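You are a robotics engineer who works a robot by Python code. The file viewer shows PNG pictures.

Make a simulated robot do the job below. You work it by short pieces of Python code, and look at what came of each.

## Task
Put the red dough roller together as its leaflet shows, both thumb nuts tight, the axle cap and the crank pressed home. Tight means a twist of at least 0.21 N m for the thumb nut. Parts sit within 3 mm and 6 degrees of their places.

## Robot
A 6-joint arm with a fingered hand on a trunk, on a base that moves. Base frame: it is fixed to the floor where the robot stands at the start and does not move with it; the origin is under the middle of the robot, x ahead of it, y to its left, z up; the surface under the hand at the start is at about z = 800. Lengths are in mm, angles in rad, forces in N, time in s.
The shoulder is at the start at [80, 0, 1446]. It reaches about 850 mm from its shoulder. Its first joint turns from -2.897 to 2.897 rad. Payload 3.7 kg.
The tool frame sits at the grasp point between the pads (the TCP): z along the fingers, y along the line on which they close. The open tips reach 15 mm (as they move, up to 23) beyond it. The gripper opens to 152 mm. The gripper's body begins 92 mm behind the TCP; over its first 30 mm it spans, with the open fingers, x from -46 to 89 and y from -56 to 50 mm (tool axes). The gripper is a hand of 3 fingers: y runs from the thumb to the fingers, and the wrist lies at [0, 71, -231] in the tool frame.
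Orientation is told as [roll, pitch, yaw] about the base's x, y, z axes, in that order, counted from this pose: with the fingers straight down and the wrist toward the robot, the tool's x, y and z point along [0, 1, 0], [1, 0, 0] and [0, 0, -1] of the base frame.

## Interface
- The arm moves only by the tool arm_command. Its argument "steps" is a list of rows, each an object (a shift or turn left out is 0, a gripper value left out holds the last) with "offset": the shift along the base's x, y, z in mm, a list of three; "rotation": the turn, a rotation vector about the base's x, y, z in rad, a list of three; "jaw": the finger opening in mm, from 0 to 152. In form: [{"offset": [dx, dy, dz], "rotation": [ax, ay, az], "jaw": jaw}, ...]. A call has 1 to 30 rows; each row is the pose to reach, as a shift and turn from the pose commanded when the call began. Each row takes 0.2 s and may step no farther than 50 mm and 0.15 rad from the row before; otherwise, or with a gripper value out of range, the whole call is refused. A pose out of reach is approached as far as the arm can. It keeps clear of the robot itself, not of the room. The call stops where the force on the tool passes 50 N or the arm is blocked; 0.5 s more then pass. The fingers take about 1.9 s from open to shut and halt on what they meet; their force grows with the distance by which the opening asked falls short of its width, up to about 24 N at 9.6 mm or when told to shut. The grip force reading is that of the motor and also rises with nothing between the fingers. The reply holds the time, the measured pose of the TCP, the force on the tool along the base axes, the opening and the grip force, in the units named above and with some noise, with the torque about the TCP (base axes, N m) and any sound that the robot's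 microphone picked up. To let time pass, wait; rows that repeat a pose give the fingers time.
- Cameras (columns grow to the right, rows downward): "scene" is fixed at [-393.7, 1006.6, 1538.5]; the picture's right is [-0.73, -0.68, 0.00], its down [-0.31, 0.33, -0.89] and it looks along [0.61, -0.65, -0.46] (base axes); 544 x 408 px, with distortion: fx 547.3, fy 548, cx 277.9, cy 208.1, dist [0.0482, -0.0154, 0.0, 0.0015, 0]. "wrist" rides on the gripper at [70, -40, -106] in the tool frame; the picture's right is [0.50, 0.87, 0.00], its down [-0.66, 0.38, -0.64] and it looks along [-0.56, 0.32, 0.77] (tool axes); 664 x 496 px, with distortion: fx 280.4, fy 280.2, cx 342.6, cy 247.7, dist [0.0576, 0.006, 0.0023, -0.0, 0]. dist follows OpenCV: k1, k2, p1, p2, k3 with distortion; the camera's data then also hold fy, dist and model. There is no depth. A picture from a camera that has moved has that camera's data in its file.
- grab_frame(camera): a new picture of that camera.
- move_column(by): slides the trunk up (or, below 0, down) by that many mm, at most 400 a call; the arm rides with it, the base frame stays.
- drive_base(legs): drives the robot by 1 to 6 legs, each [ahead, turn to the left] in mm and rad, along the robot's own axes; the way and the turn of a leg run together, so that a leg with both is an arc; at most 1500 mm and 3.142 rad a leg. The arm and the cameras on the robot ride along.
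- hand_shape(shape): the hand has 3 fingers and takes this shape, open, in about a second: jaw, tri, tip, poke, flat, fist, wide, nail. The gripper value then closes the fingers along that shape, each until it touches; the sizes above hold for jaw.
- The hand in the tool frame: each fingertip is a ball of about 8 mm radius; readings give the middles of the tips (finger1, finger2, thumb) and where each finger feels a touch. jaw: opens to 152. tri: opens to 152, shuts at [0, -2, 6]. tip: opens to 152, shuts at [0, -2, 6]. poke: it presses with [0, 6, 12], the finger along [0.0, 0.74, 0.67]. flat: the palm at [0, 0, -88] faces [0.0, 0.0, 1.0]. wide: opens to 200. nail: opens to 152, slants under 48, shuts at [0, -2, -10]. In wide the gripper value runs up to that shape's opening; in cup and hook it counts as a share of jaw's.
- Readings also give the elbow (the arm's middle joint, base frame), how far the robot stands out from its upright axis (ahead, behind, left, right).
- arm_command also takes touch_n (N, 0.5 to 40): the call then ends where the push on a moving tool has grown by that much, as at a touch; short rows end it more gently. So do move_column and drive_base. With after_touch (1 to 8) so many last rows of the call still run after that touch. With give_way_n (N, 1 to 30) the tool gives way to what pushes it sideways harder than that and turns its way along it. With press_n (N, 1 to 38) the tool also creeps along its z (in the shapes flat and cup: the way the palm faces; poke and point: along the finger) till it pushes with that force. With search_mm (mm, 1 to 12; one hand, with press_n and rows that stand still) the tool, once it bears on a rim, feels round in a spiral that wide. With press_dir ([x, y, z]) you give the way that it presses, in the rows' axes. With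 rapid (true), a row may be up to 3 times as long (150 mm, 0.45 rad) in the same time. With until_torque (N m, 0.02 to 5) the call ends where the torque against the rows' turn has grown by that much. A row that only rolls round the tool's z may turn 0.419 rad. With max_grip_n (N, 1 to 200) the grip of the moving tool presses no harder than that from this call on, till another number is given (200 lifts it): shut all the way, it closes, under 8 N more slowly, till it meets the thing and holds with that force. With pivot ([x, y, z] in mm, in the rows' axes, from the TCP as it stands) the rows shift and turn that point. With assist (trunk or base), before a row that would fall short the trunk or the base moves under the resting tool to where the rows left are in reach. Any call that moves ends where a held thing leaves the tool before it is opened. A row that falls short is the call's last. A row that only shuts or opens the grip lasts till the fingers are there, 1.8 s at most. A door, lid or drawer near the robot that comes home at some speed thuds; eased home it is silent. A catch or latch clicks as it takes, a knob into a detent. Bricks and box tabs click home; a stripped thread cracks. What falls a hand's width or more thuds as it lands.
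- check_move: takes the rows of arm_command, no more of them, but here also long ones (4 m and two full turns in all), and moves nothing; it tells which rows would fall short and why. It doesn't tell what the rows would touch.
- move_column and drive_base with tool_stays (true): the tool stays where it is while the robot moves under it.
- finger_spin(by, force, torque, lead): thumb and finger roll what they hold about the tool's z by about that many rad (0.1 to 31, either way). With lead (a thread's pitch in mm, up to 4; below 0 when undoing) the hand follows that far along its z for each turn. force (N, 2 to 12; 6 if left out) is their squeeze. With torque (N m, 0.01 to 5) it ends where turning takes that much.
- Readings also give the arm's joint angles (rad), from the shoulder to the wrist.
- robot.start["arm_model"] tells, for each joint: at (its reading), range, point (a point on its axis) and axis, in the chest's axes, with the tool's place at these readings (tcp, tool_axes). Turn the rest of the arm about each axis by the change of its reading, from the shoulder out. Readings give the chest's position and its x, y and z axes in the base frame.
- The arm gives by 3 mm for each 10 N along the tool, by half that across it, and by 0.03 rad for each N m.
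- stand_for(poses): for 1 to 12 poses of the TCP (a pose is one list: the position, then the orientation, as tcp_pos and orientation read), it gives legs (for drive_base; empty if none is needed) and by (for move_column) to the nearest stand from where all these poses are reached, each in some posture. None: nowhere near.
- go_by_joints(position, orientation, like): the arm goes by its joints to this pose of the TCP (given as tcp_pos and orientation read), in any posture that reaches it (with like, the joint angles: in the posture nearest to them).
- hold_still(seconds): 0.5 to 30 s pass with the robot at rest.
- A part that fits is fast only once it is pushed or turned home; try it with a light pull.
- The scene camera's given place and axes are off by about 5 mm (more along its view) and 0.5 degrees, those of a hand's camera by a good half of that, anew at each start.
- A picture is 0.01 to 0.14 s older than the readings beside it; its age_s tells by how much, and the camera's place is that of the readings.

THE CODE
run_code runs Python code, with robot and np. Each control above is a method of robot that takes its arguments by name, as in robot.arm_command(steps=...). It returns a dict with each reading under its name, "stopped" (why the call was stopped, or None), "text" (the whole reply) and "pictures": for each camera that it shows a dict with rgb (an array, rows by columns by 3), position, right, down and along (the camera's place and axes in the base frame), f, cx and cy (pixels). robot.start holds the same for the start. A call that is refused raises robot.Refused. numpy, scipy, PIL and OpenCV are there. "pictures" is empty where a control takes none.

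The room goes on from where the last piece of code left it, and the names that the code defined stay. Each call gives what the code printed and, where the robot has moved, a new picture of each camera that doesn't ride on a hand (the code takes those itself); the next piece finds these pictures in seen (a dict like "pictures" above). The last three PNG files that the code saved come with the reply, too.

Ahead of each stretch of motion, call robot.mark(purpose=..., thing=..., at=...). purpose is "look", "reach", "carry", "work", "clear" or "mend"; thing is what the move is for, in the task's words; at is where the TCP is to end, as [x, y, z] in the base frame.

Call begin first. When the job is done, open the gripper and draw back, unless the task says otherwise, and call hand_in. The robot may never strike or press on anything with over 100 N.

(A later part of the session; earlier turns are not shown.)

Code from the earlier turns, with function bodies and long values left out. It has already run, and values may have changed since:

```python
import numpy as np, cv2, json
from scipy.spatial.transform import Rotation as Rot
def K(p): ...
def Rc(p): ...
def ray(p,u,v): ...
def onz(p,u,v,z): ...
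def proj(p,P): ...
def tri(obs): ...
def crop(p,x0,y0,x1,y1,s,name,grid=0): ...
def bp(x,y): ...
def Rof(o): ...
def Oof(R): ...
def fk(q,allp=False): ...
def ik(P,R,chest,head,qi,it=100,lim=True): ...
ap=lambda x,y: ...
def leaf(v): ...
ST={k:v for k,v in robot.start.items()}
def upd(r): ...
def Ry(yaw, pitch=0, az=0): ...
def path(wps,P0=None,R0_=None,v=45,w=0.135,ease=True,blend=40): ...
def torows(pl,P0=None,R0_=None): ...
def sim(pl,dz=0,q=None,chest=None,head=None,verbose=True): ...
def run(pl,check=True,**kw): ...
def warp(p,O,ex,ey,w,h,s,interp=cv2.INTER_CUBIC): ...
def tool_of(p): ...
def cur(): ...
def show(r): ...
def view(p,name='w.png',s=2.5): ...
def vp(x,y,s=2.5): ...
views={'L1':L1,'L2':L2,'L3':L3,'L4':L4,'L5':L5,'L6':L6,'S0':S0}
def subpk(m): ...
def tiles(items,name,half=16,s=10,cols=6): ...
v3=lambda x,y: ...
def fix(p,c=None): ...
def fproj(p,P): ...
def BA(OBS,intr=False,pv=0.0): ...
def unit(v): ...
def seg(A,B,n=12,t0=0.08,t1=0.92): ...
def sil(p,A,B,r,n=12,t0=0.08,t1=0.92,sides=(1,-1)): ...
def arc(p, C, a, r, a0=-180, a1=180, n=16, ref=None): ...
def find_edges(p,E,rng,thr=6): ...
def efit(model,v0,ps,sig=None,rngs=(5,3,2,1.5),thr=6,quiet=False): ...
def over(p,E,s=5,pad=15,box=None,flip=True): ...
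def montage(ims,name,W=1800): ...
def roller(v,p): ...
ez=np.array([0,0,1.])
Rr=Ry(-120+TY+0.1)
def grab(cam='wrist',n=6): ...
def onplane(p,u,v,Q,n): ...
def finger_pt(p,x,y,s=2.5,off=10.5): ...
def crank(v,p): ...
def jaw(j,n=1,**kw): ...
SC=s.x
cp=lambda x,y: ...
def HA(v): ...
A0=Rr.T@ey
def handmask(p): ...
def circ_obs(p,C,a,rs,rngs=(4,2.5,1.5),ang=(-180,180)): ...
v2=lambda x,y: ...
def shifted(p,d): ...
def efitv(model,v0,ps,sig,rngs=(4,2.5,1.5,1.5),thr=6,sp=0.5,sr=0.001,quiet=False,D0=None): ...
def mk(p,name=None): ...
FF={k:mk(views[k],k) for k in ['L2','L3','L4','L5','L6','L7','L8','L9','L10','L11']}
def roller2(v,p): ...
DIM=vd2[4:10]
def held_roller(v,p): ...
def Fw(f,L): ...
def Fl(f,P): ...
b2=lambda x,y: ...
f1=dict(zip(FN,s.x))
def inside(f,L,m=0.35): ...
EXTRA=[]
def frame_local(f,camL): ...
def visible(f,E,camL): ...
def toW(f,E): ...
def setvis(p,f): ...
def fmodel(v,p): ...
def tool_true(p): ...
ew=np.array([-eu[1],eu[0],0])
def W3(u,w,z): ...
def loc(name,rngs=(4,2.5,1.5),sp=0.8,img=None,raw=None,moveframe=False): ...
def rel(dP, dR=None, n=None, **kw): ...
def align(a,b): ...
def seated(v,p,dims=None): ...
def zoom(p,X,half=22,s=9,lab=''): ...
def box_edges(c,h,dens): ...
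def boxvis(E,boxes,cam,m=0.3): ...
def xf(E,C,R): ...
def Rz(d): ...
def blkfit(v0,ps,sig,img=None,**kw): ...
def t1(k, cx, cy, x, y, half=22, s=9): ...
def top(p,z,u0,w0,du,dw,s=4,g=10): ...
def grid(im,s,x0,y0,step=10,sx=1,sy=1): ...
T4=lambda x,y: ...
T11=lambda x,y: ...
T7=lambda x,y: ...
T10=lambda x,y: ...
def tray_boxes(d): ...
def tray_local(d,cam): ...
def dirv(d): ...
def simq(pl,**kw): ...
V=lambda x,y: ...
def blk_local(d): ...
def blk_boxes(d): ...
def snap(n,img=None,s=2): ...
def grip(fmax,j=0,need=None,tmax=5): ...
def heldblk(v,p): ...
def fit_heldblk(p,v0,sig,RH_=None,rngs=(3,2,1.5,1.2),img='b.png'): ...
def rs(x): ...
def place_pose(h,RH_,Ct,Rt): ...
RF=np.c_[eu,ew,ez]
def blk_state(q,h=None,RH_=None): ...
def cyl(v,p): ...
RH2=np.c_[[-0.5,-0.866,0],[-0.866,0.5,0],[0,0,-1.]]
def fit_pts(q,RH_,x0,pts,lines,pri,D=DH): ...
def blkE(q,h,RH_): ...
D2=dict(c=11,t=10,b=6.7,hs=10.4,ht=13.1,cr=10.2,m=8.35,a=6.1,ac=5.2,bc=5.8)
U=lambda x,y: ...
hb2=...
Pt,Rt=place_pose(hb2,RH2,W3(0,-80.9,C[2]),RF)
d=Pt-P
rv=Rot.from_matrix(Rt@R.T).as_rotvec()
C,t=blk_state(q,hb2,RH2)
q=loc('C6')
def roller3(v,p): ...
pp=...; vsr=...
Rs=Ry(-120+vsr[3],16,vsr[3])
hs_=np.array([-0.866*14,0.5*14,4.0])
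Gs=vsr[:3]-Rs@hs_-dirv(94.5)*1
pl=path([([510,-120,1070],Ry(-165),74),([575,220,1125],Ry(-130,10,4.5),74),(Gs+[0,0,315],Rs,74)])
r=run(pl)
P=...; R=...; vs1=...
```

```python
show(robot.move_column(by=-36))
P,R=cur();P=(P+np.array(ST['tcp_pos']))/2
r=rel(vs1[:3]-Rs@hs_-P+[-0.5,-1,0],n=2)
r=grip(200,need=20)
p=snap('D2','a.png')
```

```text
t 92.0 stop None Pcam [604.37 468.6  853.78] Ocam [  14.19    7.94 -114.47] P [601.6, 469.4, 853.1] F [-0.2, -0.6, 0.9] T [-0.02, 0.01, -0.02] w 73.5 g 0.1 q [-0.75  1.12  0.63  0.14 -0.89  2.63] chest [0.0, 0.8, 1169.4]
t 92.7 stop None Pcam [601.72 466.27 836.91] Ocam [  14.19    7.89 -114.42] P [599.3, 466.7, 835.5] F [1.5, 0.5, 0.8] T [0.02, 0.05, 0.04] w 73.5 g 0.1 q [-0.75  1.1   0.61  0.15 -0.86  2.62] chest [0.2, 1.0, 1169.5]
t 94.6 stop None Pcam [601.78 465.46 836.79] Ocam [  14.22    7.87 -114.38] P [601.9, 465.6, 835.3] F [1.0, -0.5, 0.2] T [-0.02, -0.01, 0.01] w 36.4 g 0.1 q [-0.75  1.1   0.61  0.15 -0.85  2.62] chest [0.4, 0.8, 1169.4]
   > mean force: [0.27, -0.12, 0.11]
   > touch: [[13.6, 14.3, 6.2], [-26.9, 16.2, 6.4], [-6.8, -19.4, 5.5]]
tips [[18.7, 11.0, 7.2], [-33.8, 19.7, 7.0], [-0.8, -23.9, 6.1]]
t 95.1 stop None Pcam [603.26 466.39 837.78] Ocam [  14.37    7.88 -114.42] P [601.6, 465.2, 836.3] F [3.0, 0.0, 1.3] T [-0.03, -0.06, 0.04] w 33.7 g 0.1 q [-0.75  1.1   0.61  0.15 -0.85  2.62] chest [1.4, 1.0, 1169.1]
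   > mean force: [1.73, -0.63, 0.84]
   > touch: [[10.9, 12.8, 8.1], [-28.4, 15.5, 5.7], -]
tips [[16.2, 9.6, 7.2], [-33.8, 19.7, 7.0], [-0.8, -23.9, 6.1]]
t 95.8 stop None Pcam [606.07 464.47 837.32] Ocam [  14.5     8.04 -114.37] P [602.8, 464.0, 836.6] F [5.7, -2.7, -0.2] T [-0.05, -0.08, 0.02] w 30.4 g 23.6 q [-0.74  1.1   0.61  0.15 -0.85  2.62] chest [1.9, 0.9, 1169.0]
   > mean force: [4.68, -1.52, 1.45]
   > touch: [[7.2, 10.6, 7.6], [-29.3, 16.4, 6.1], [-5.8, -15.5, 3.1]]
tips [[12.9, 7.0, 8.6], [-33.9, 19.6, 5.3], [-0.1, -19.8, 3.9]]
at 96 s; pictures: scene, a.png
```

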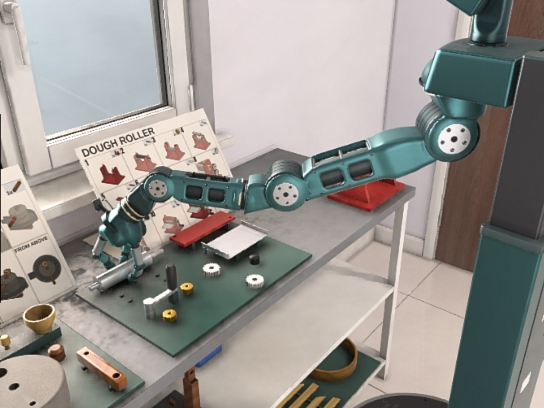

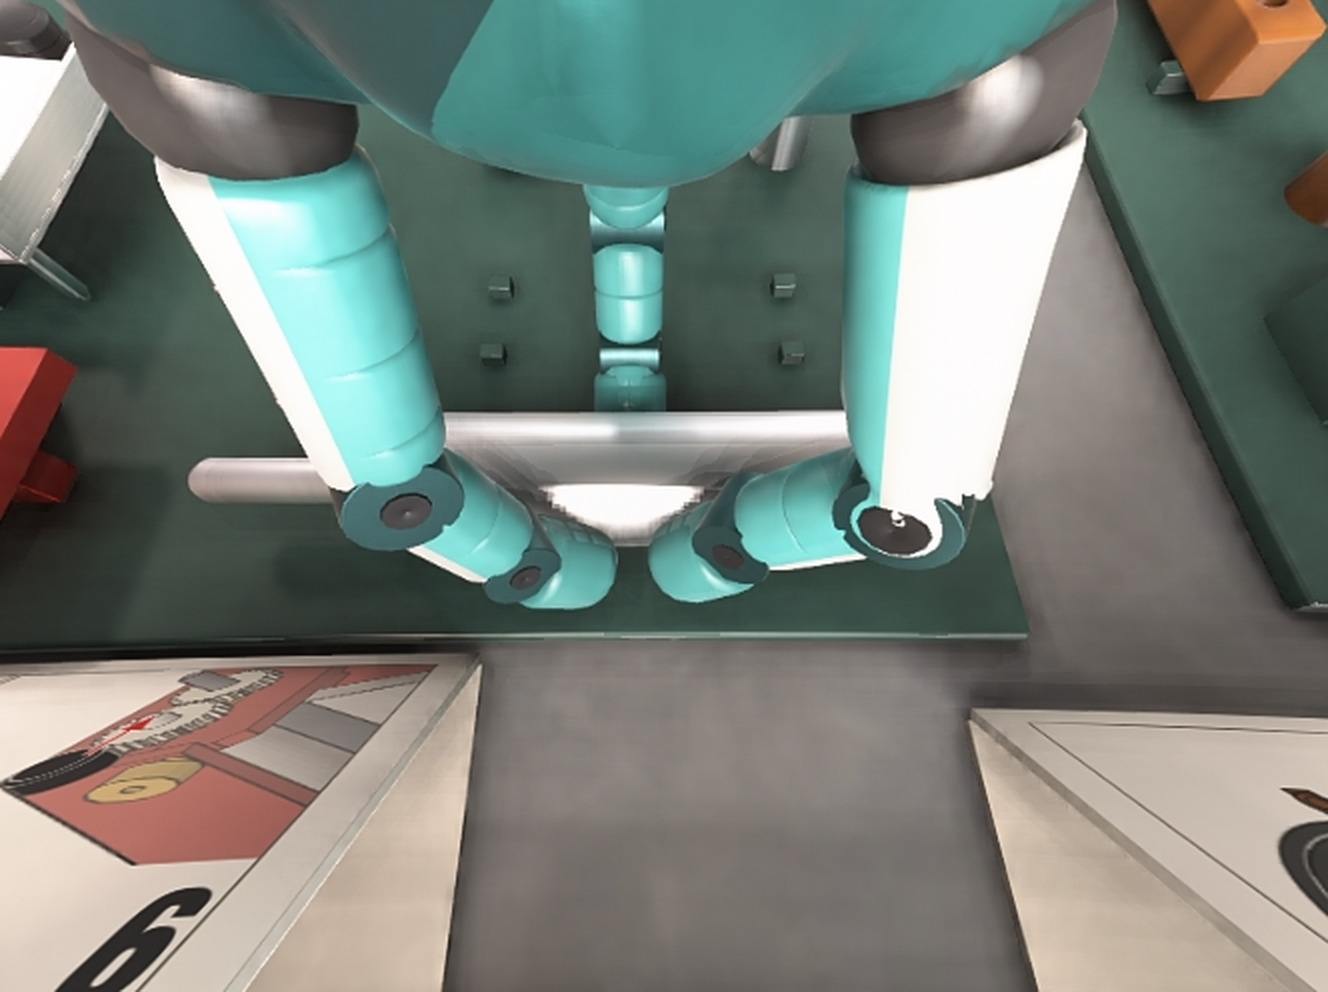

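```python
robot.mark(purpose='carry',thing='silver roller',at=W3(17,0,928).round().tolist())
r=rel([-3,0,22],n=3);print(ST['fingertips'])
if ST['contact_force'][2]<-2 and ST['grip_force']>18:
    show(robot.move_column(by=295))
    p=snap('D3');print(ST['fingertips'])
    DIM1=DIM.copy();DIM=np.array([*DIM1[:4],46.6,DIM1[5]])
    def held_roller(v,p):
        P,R=p['tool']; r,L,ra,ls,ll,re=DIM
        C=P+R@v[:3]; a=R@HA(v); A=C+a*L/2;B=C-a*L/2
        Cm=C-a*((C-P)@a)
        return np.vstack([sil(p,Cm+a*50,Cm-a*42,r,30,0,1,sides=(1,)),sil(p,Cm+a*2.5,Cm-a*1.5,r,8,0,1,sides=(-1,)),sil(p,B-a*17,B-a*(ll-5),ra,12,0,1),arc(p,B-a*ll,a,re,-35,35,7)])
    p=dict(p);p['mask']=None
    vh=efit(held_roller,[-15,8.5,4.5,0,0.],[p],sig=[5,5,5,3,3],rngs=(5,3,2,1.5))
    montage([over(p,held_roller(vh,p),s=4)],'b.png')
    pl=path([([600,230,1110],Ry(-116,8,4)),([585,-30,1055],Rr),([520,-190,1035],Rr),(W3(16,0,1005),Ry(-115.9))]);o=simq(pl)
```

```text
t 97.0 stop None Pcam [600.04 466.74 855.84] Ocam [  14.15    7.87 -114.42] P [599.0, 467.5, 855.6] F [-0.1, 0.4, -3.9] T [0.04, -0.1, 0.0] w 28.8 g 24.2 q [-0.75  1.1   0.69  0.14 -0.93  2.64] chest [0.6, 0.9, 1170.7]
   > touch: [[1.4, 3.1, 3.5], [-31.8, 18.9, 5.4], -]
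[[3.1, 2.4, 3.8], [-36.7, 20.2, 6.4], [-0.4, -7.6, -0.9]]
t 101.0 stop None Pcam [ 600.42  468.23 1151.44] Ocam [  14.13    7.9  -114.44] P [597.6, 466.9, 1151.0] F [0.4, -0.5, -4.6] T [-0.01, -0.05, 0.01] w 28.2 g 23.9 q [-0.75  1.09  0.7   0.14 -0.94  2.64] chest [2.2, 0.1, 1462.5]
   > touch: [[-0.5, 3.5, 3.5], [-32.0, 19.3, 6.3], -]
[[3.8, 1.9, 4.2], [-37.4, 21.5, 7.2], [-0.4, -7.6, -0.9]]
fit [-7.21 36.51 10.28  9.63 -8.97] 
  sd [0.37 1.33 0.46 0.34 0.35] n 65 med px 0.22 inl 0.86
max err 0.0 qmin [-0.72  0.59  0.85  0.16 -1.95  1.42] qmax [ 0.8   1.03  1.52  0.75 -1.03  2.63] elbow zmin [ 282.  -92. 1199.]
at 101 s; pictures: scene, b.png
```

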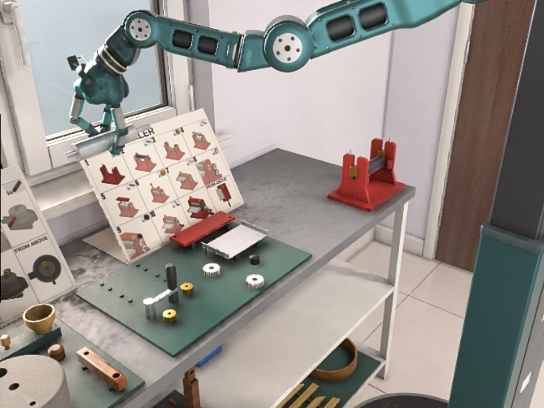

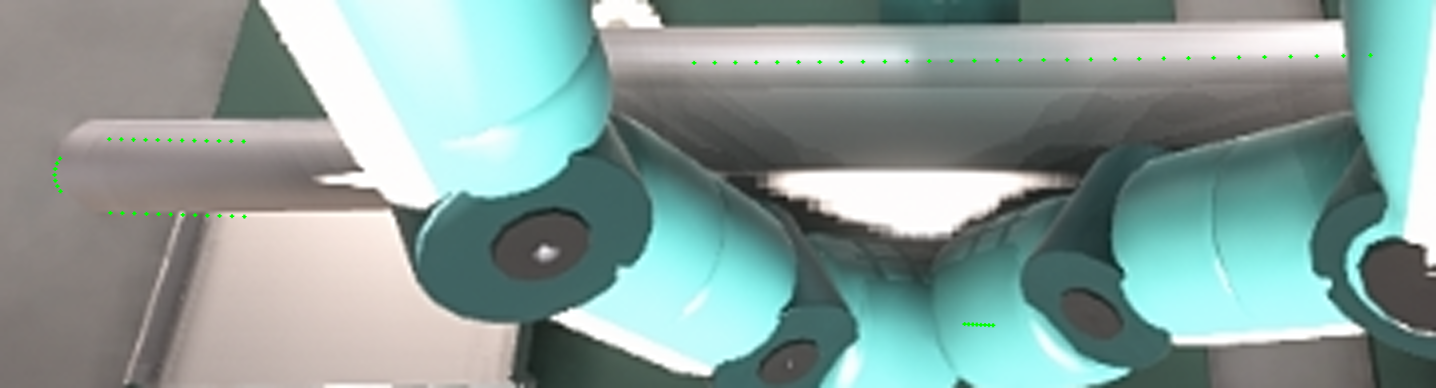

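```python
def held_roller(v,p):
    P,R=p['tool']; r,L,ra,ls,ll,re=DIM
    C=P+R@v[:3]; a=R@HA(v); A=C+a*L/2;B=C-a*L/2
    Cm=C-a*((C-P)@a)
    return np.vstack([sil(p,Cm+a*50,Cm-a*42,r,30,0,1,sides=(1,)),sil(p,B-a*17,B-a*(ll-5),ra,12,0,1),arc(p,B-a*ll,a,re,-35,35,7)])
vh=efit(held_roller,[-18.2,10.5,4.6,0,0.],[p],sig=[1.5,1.5,.5,1,1],rngs=(3,2,1.5))
print('across',vh[:3]@np.cross([0,0,1.],A0),'along',vh[:3]@A0)
S=fix(grab('scene'),SC);P,R=p['tool'];C=P+R@vh[:3];a=R@HA(vh)
montage([over(p,held_roller(vh,p),s=4),over(S,np.vstack([sil(S,C+a*69,C-a*69,18,20,0,1),sil(S,C+a*89,C-a*116,6,30,0,1)]),s=10)],'b.png')
```

```text
fit [-18.64   8.47   4.62  -0.02   1.9 ] 
  sd [0.52 0.64 0.43 0.4  0.38] n 55 med px 0.45 inl 0.62
across -20.379023036901334 along 1.9437063306381048
at 101 s; pictures: b.png
```

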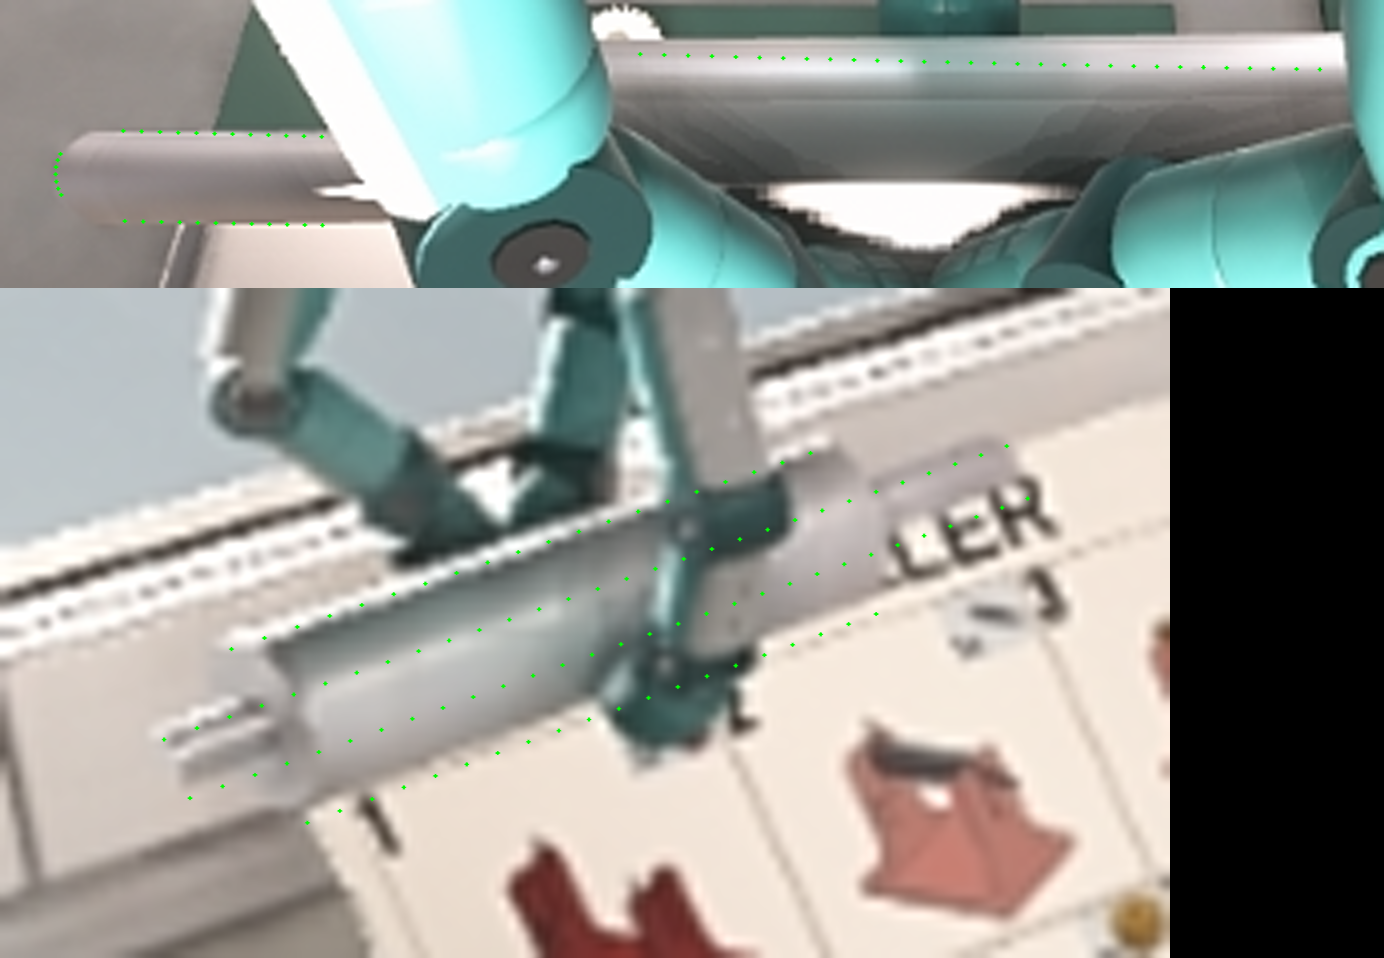

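```python
vh=efit(held_roller,[-18.6,9.8,2.0,0,0.],[p],sig=[1.5,1.5,1,1,1],rngs=(3,2,1.5))
print('across',vh[:3]@np.cross([0,0,1.],A0),'along',vh[:3]@A0)
im1=over(p,held_roller(vh,p),s=4)
pl=path([([600,230,1110],Ry(-116,8,4)),([585,-30,1055],Rr),([522,-190,1035],Rr),(W3(21,0,1003),Ry(-115.9))],v=38)
r=run(pl)
if r:
    print(ST['fingertips'])
    EXTRA.append(lambda L:(np.hypot(L[...,0],L[...,2]-885)<18.5)&(np.abs(L[...,1])<70))
    EXTRA.append(lambda L:(np.abs(L[...,0])<11.5)&(np.abs(np.abs(L[...,1])-81)<10.5)&(L[...,2]>890)&(L[...,2]<918))
    q=loc('D4');p=dict(q);p['mask']=None
    vh=efit(held_roller,vh,[p],sig=[1,1,1,1,1],rngs=(3,2,1.5))
    P,R=q['tool'];C=P+R@vh[:3];a=R@HA(vh);print(Fl(f1,[C,C+a*81,C-a*81]))
    montage([im1,over(p,held_roller(vh,p),s=4)],'b.png');view(views['D4'],'a.png',2)
```

```text
fit [-19.73   7.4    0.58  -1.26   0.65] 
  sd [0.68 0.61 0.63 0.45 0.39] n 60 med px 0.14 inl 0.97
across -20.79841741401222 along 3.4201137249603506
t 106.2 stop None Pcam [ 469.03 -302.48 1003.37] Ocam [  -0.26   -0.36 -116.1 ] P [469.3, -303.3, 1001.9] F [-0.3, -1.2, -3.5] T [-0.02, -0.09, -0.02] w 28.1 g 23.6 q [ 0.8   0.71  1.02  0.69 -1.91  1.41] chest [1.5, -0.4, 1463.8]
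   > touch: [[0.7, 2.7, 3.4], [-32.5, 19.0, 5.4], -]
[[3.8, 1.9, 4.2], [-35.7, 21.6, 6.9], [-0.4, -7.6, -0.9]]
loc D4 shift [-0.26 -0.02 -1.24] n 203 med 0.22 tool in frame [  18.35   -0.14 1002.06]
fit [-19.18   7.4    0.95  -1.31   1.07] 
  sd [0.62 0.73 0.57 0.44 0.4 ] n 54 med px 0.57 inl 0.59
[[  -1.96    3.11 1001.22]
 [  -3.42   84.07  999.41]
 [  -0.5   -77.86 1003.03]]
at 106 s; pictures: scene, b.png, a.png
```

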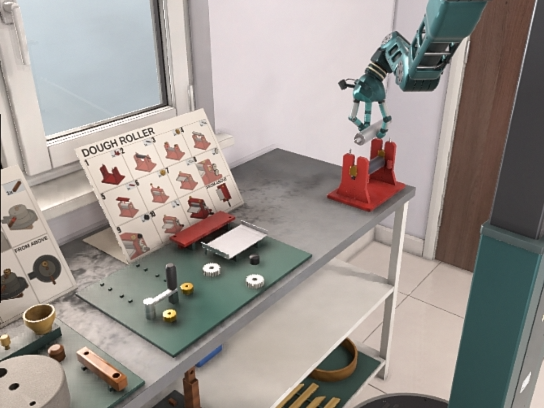

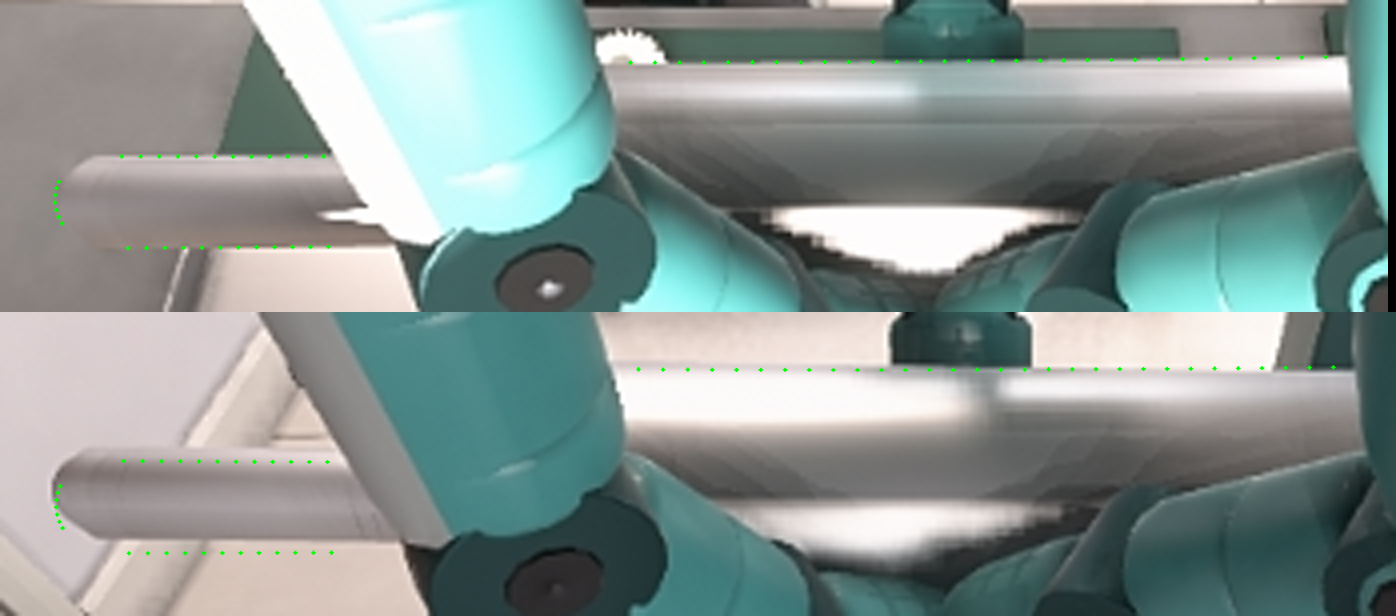

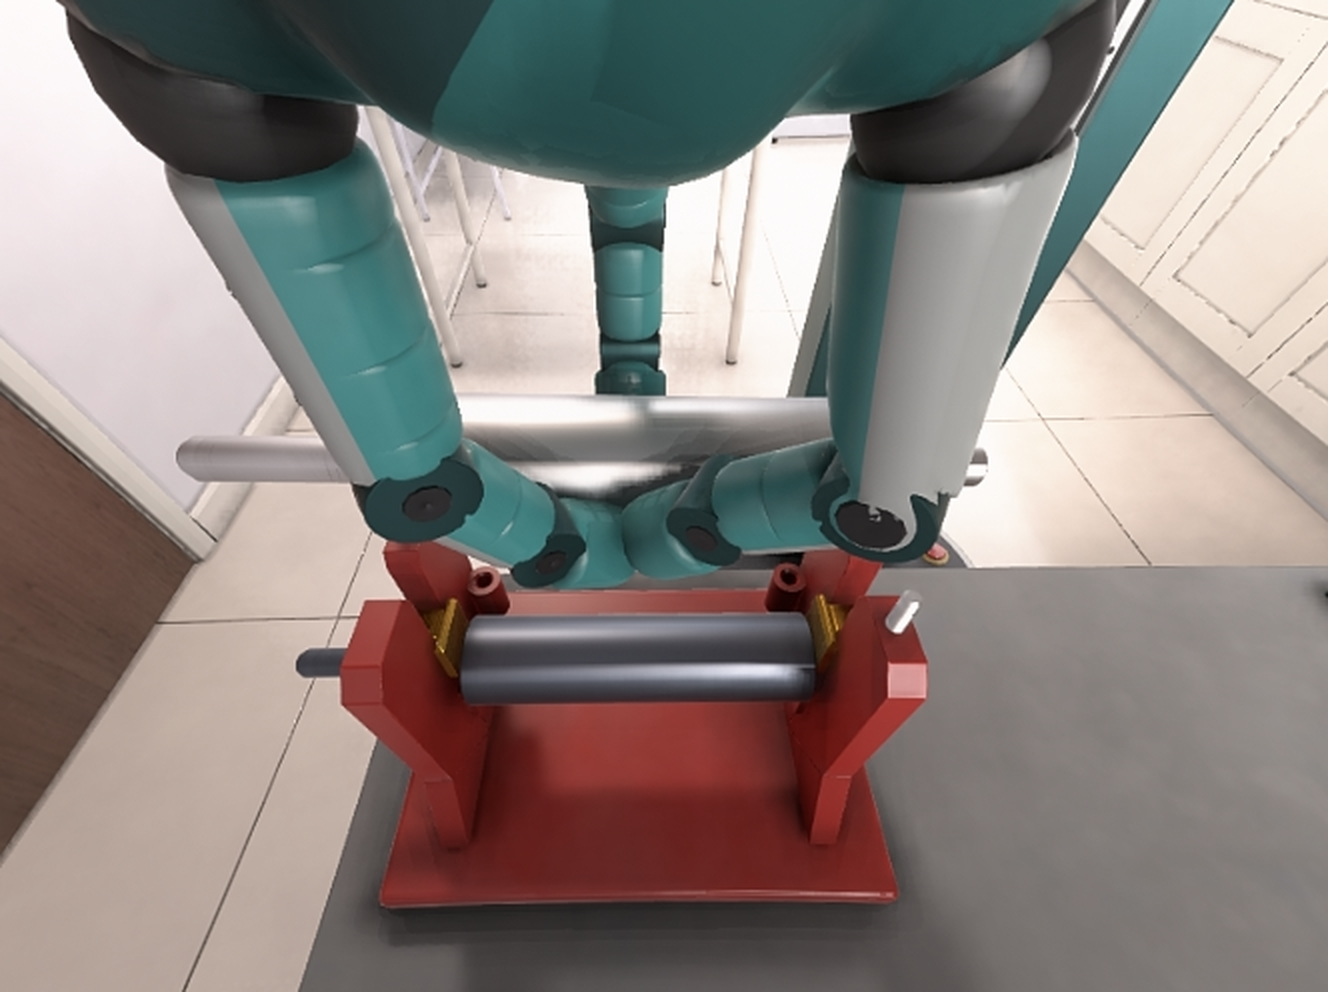

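```python
def held_roller(v,p):
    P,R=p['tool']; r,L,ra,ls,ll,re=DIM
    C=P+R@v[:3]; a=R@HA(v); A=C+a*L/2;B=C-a*L/2
    Cm=C-a*((C-P)@a)
    return np.vstack([sil(p,Cm+a*48,Cm-a*42,r,30,0,1,sides=(1,)),sil(p,B-a*17,B-a*(ll-5),ra,14,0,1),arc(p,B-a*ll,a,re,-35,35,7),arc(p,A+a*ls,a,ra,-50,50,8),sil(p,A+a*(ls-5),A+a*(ls-1),ra,4,0,1)])
vh=efit(held_roller,[-19.5,8,0.6,0,1.2],[p],sig=[1.5,1.5,1,2,2],rngs=(4,3,2,1.5))
P,R=q['tool'];C=P+R@vh[:3];a=R@HA(vh);print(Fl(f1,[C,C+a*81,C-a*81]))
S=fix(grab('scene'),SC)
montage([over(p,held_roller(vh,p),s=4),over(S,np.vstack([sil(S,C+a*69,C-a*69,18,20,0,1),arc(S,C+a*89.2,a,6,n=10),arc(S,C-a*115.8,a,4.5,n=10)]),s=14)],'b.png')
```

```text
fit [-19.62   6.85   0.62  -1.13   2.04] 
  sd [0.33 0.35 0.12 0.28 0.29] n 73 med px 0.15 inl 0.99
[[  -2.06    3.8  1001.55]
 [  -3.29   84.73  998.37]
 [  -0.84  -77.13 1004.73]]
at 106 s; pictures: b.png
```

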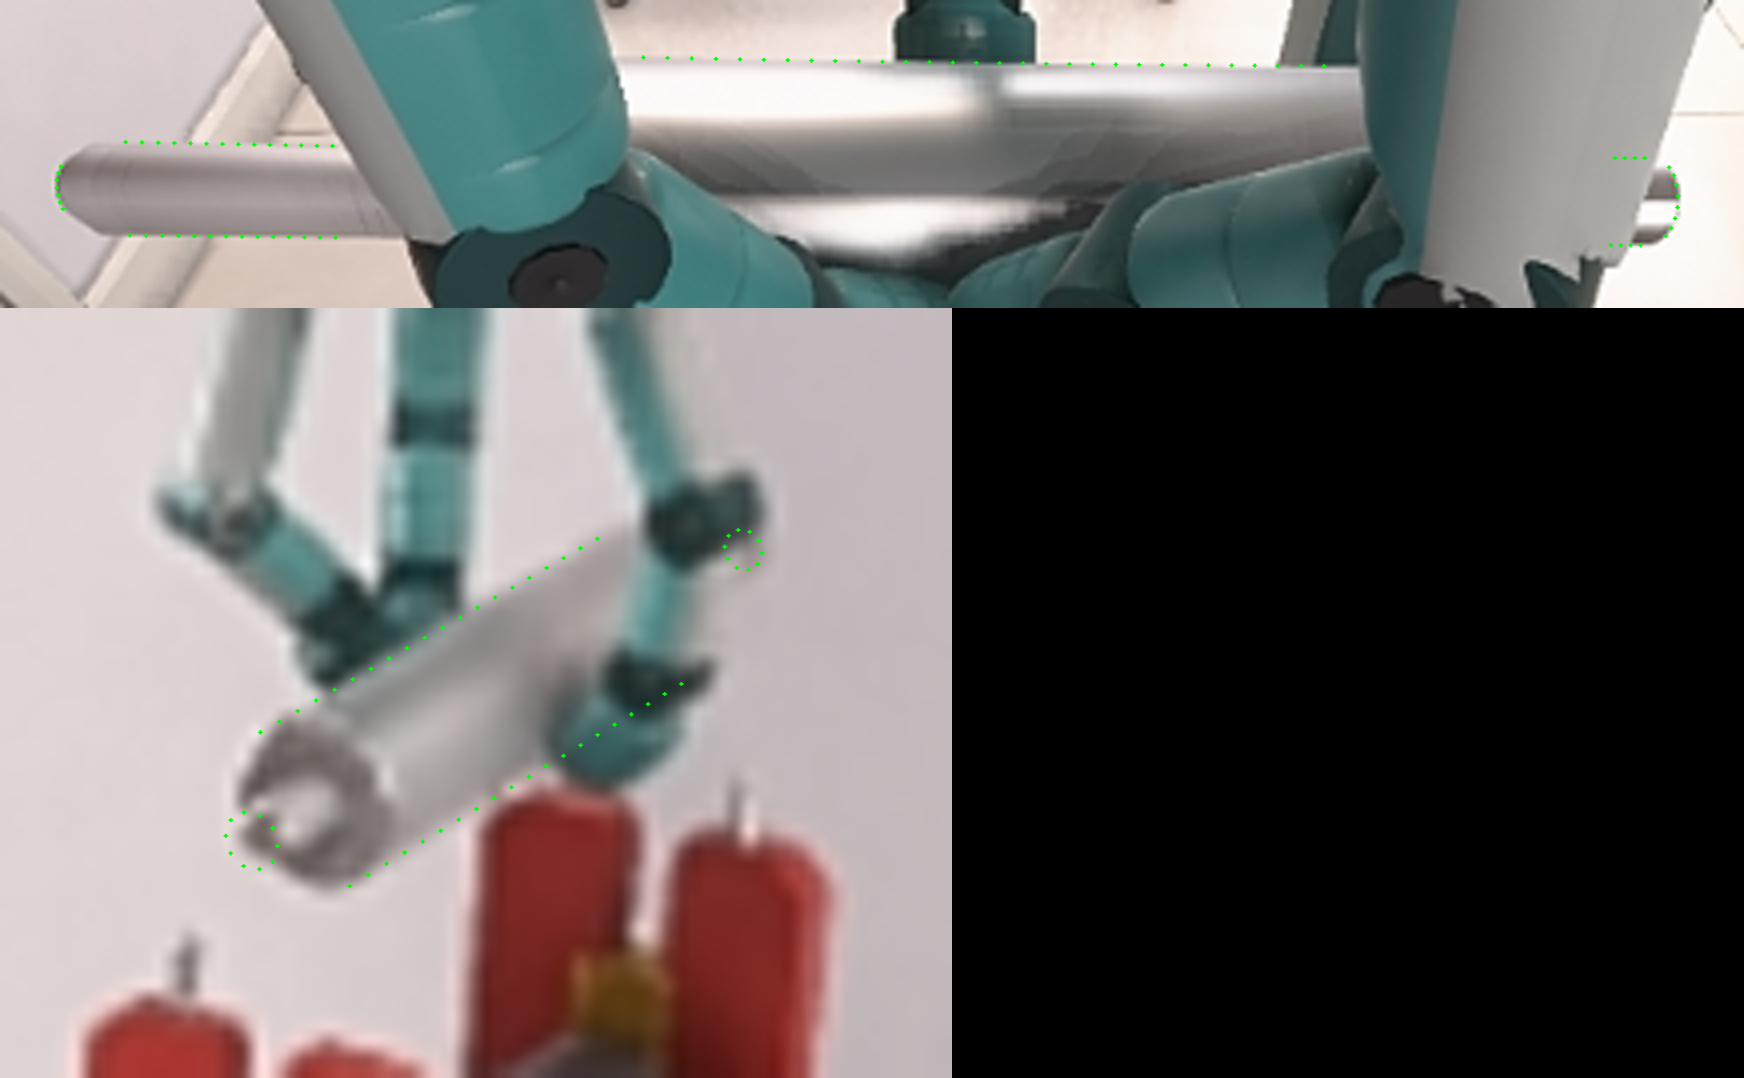

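```python
def roller_to(q,vh,target):
    P,R=q['tool'];C=P+R@vh[:3];a=R@HA(vh);rv=align(a,ew);Rn=Rot.from_rotvec(rv).as_matrix()@R
    return target-Rn@vh[:3]-P,rv
d,rv=roller_to(q,vh,W3(0,0,965))
r=rel(d,rv,n=3)
def roller_state(name):
    global vh,q
    q=loc(name);p=dict(q);p['mask']=None
    vh=efit(held_roller,vh,[p],sig=[.7,.7,.5,1,1],rngs=(4,3,2,1.5))
    P,R=q['tool'];C=P+R@vh[:3];a=R@HA(vh);print(Fl(f1,[C,C+a*81,C-a*81]));montage([over(p,held_roller(vh,p),s=4,pad=40)],'b.png')
roller_state('D5')
```

```text
t 107.7 stop None Pcam [ 472.25 -307.77  964.3 ] Ocam [  -1.25    1.71 -116.86] P [471.5, -310.2, 965.1] F [-0.7, -0.4, -4.1] T [-0.04, -0.09, 0.01] w 28.1 g 24.5 q [ 0.81  0.78  0.72  0.68 -1.76  1.28] chest [1.7, -0.7, 1463.6]
   > touch: [[1.2, 3.0, 2.9], [-32.2, 17.8, 6.5], -]
loc D5 shift [-0.25 -1.25  0.71] n 115 med 0.20 tool in frame [ 20.96  -6.9  965.04]
fit [-20.19   6.19   0.83  -1.61   2.74] 
  sd [0.26 0.29 0.09 0.23 0.23] n 74 med px 0.18 inl 0.91
[[  0.46  -1.79 964.46]
 [ -0.3   79.2  963.44]
 [  1.23 -82.78 965.48]]
at 108 s; pictures: scene, b.png
```

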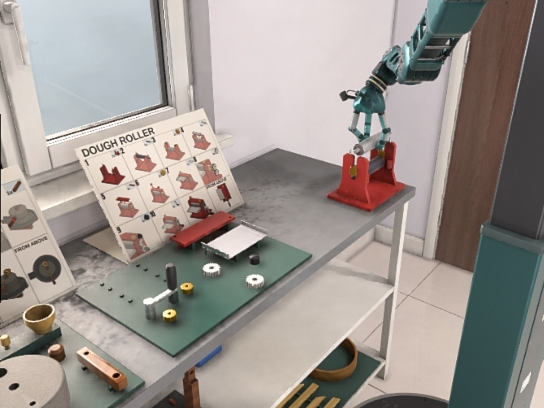

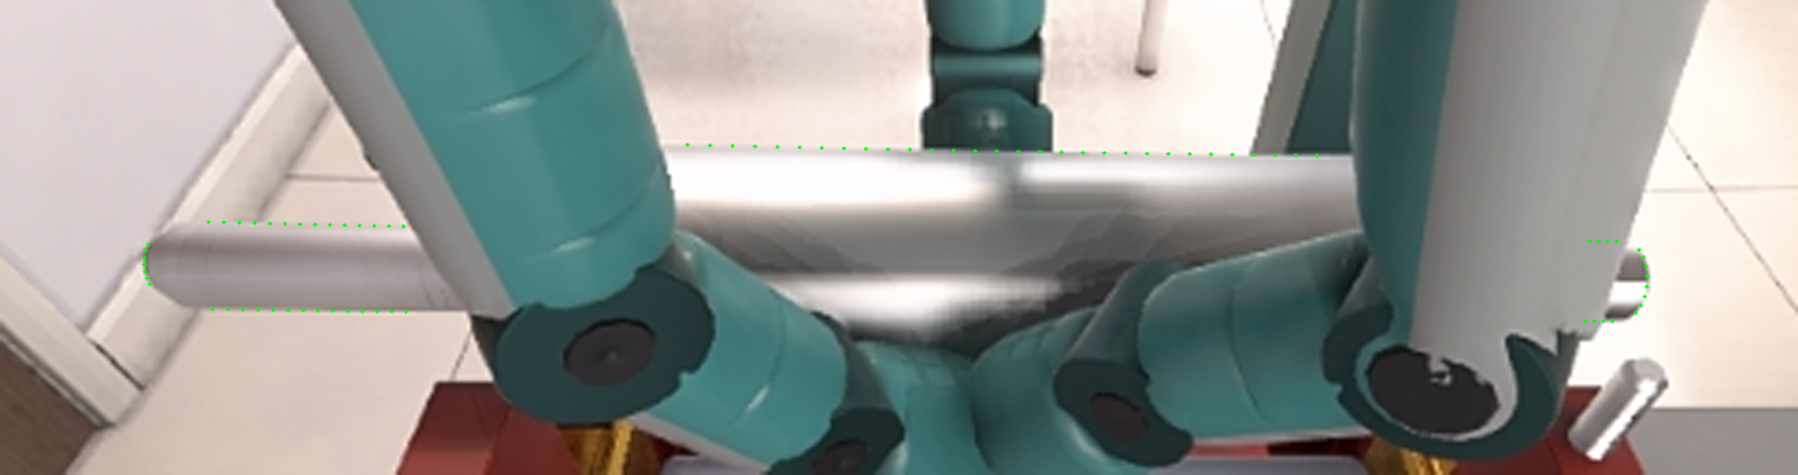

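```python
d,rv=roller_to(q,vh,W3(0,0,964.46));print(d,np.degrees(rv))
r=robot.arm_command(steps=[{'offset':(d+ez*z).tolist(),'rotation':rv.tolist()} for z in(-3,-8,-13,-18)],touch_n=5);show(r)
if not r['stopped']:
    r=robot.move_column(by=-28,touch_n=4);show(r)
q=loc('D6');P,R=q['tool'];C=P+R@vh[:3];print(Fl(f1,C));view(views['D6'],'a.png',2)
```

```text
[-0.62  1.55 -0.07] [ 0.72  0.05 -0.54]
t 109.2 stop None Pcam [ 471.52 -305.06  948.4 ] Ocam [  -1.78    2.46 -117.4 ] P [471.9, -307.6, 948.6] F [-0.7, 0.6, -3.9] T [0.01, -0.07, 0.01] w 28.1 g 23.6 q [ 0.81  0.82  0.56  0.69 -1.68  1.22] chest [1.4, -0.5, 1463.6]
   > touch: [[1.1, 3.1, 2.2], [-32.6, 17.4, 6.0], -]
t 111.5 stop the force on the tool changed by as much as was asked; the commanded pose is now the measured one Pcam [ 471.47 -306.32  924.23] Ocam [  -1.81    2.47 -117.33] P [471.6, -306.7, 924.1] F [-1.3, 1.8, -2.9] T [0.01, -0.07, 0.05] w 28.7 g 23.9 q [ 0.81  0.82  0.59  0.69 -1.7   1.23] chest [1.5, -0.9, 1437.1]
   > touch: [[0.5, 2.1, 3.6], [-31.7, 18.1, 5.6], -]
   > stopped: the force on the tool changed by as much as was asked; the commanded pose is now the measured one
loc D6 shift [-0.1  -0.02 -0.03] n 107 med 0.19 tool in frame [ 20.62  -3.96 924.18]
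[[  0.16   1.33 923.72]]
at 112 s; pictures: scene, a.png
```

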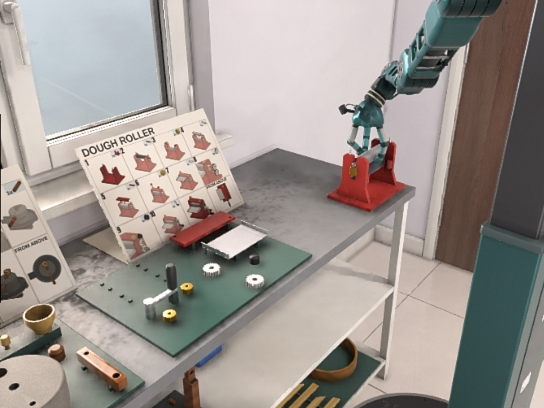

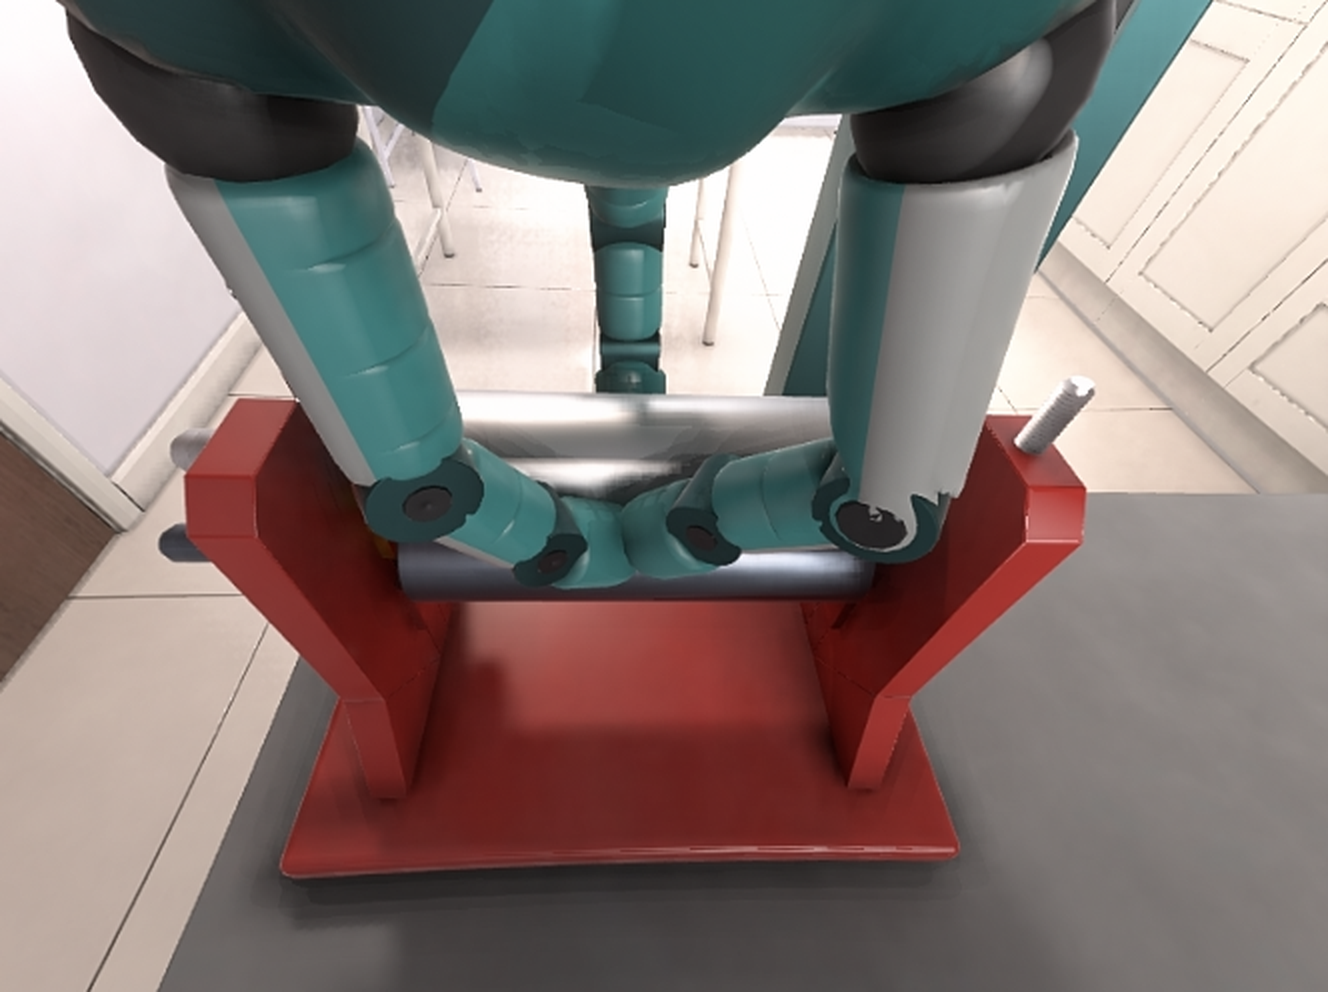

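```python
robot.mark(purpose='clear',thing='silver roller',at=W3(20,0,1005).round().tolist())
r=jaw(88)
r=rel(ez*80,n=4)
q=loc('D7');view(views['D7'],'a.png',2)
vs=efit(lambda v,p:seated(v,p),[0,0,923,0,0],[q],sig=[.7,3,3,.5,2],rngs=(3,2,1.5))
def cover_local(d):
    a,b,t,hu,hw,hr=d
    E=[box_edges((0,0,-t/2),(a,b,t/2),(8,20,0))]
    for s in(1,-1): E.append(arc({'position':np.array([99,0,0])},np.array([s*hu,s*hw,0]),ez,hr,n=12))
    return np.vstack(E)
def cover_vis(p,C,Rm,d): p['cv']=boxvis(cover_local(d),[((0,0,-d[2]/2),(d[0],d[1],d[2]/2))],Rm.T@(p['position']-C))
def redmask(p):
    im=p['rgb'].astype(int);red=cv2.dilate(((im[...,0]>1.35*im[...,1]+8)&(im[...,0]>1.35*im[...,2])&(im[...,1]<im[...,2]+30)).astype(np.uint8),np.ones((9,9),np.uint8))
    return (handmask(p)|(1-red)).astype(np.uint8)
print(tri([(FF['L2'],*v3(668,1181)),(FF['L3'],*vp(837,1178)),(FF['L5'],*vp(436,1062))]),tri([(FF['L2'],*v3(716,1005)),(FF['L3'],*vp(732,1028)),(FF['L4'],*vp(624,879))]))
vcv=np.array([603.1,219.2,840.7,4.3,28,88,6,19.5,80.6,3.6]);ps=[dict(FF[k]) for k in('L2','L3','L4','L5','L11','D1')]
for p in ps: cover_vis(p,vcv[:3],Rz(vcv[3]),vcv[4:]);p['mask']=redmask(p)
cm=lambda v,p:xf(cover_local(v[4:])[p['cv']],v[:3],Rz(v[3]))
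vcv,pp=efitv(cm,vcv,ps,[3,3,3,2,3,3,2,2,2,1],rngs=(4,3,2,1.5))
montage([over(p,cm(vcv,p),s=3,pad=25) for p in pp[:3]],'b.png')
```

```text
t 114.1 stop None Pcam [ 472.35 -306.08  924.65] Ocam [  -1.78    2.36 -117.44] P [471.3, -306.0, 924.2] F [-1.0, 0.0, 0.2] T [-0.03, 0.02, 0.0] w 88.5 g 0.0 q [ 0.81  0.82  0.58  0.69 -1.69  1.23] chest [0.1, -0.1, 1436.5]
   > mean force: [-0.4, -0.01, -0.2]
tips [[45.1, 27.0, 6.0], [-46.0, 27.1, 6.7], [0.2, -51.7, 6.3]]
t 115.3 stop None Pcam [ 471.72 -305.72 1005.1 ] Ocam [  -1.78    2.44 -117.46] P [471.0, -307.5, 1003.5] F [-0.5, -0.2, 0.1] T [0.0, -0.03, 0.02] w 88.3 g 0.0 q [ 0.81  0.76  1.01  0.75 -1.97  1.48] chest [-0.0, -0.0, 1436.5]
loc D7 shift [-0.29  0.06 -0.65] n 135 med 0.15 tool in frame [  20.69   -3.34 1004.44]
fit [ -0.82   0.21 923.6    0.93   1.24] 
  sd [0.18 0.18 0.27 0.31 0.49] n 48 med px 0.08 inl 0.77
(array([568.57, 307.9 , 839.67]), [array([ 0.1, -1.5]), array([ 1.4, -0.2]), array([ 1. , -0.4])]) (array([624.41, 313.77, 838.87]), [array([ 0.4, -0.6]), array([ 0.5, -1.2]), array([1.3, 0.3])])
fit [603.56 219.5  840.31   4.48  27.78  89.08   7.87  19.89  80.36   3.57] 
  sd [0.26 0.38 0.52 0.04 0.05 0.18 0.12 0.06 0.15 0.03] n 375 med px 0.11 inl 0.97 
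  views [[-0.5, -0.2, 0.5], [-0.4, 0.3, 0.0], [0.0, -0.2, -0.5], [0.4, 0.8, -0.3], [0.2, -0.3, -0.0], [0.2, -0.4, 0.3]]
at 115 s; pictures: scene, a.png, b.png
```

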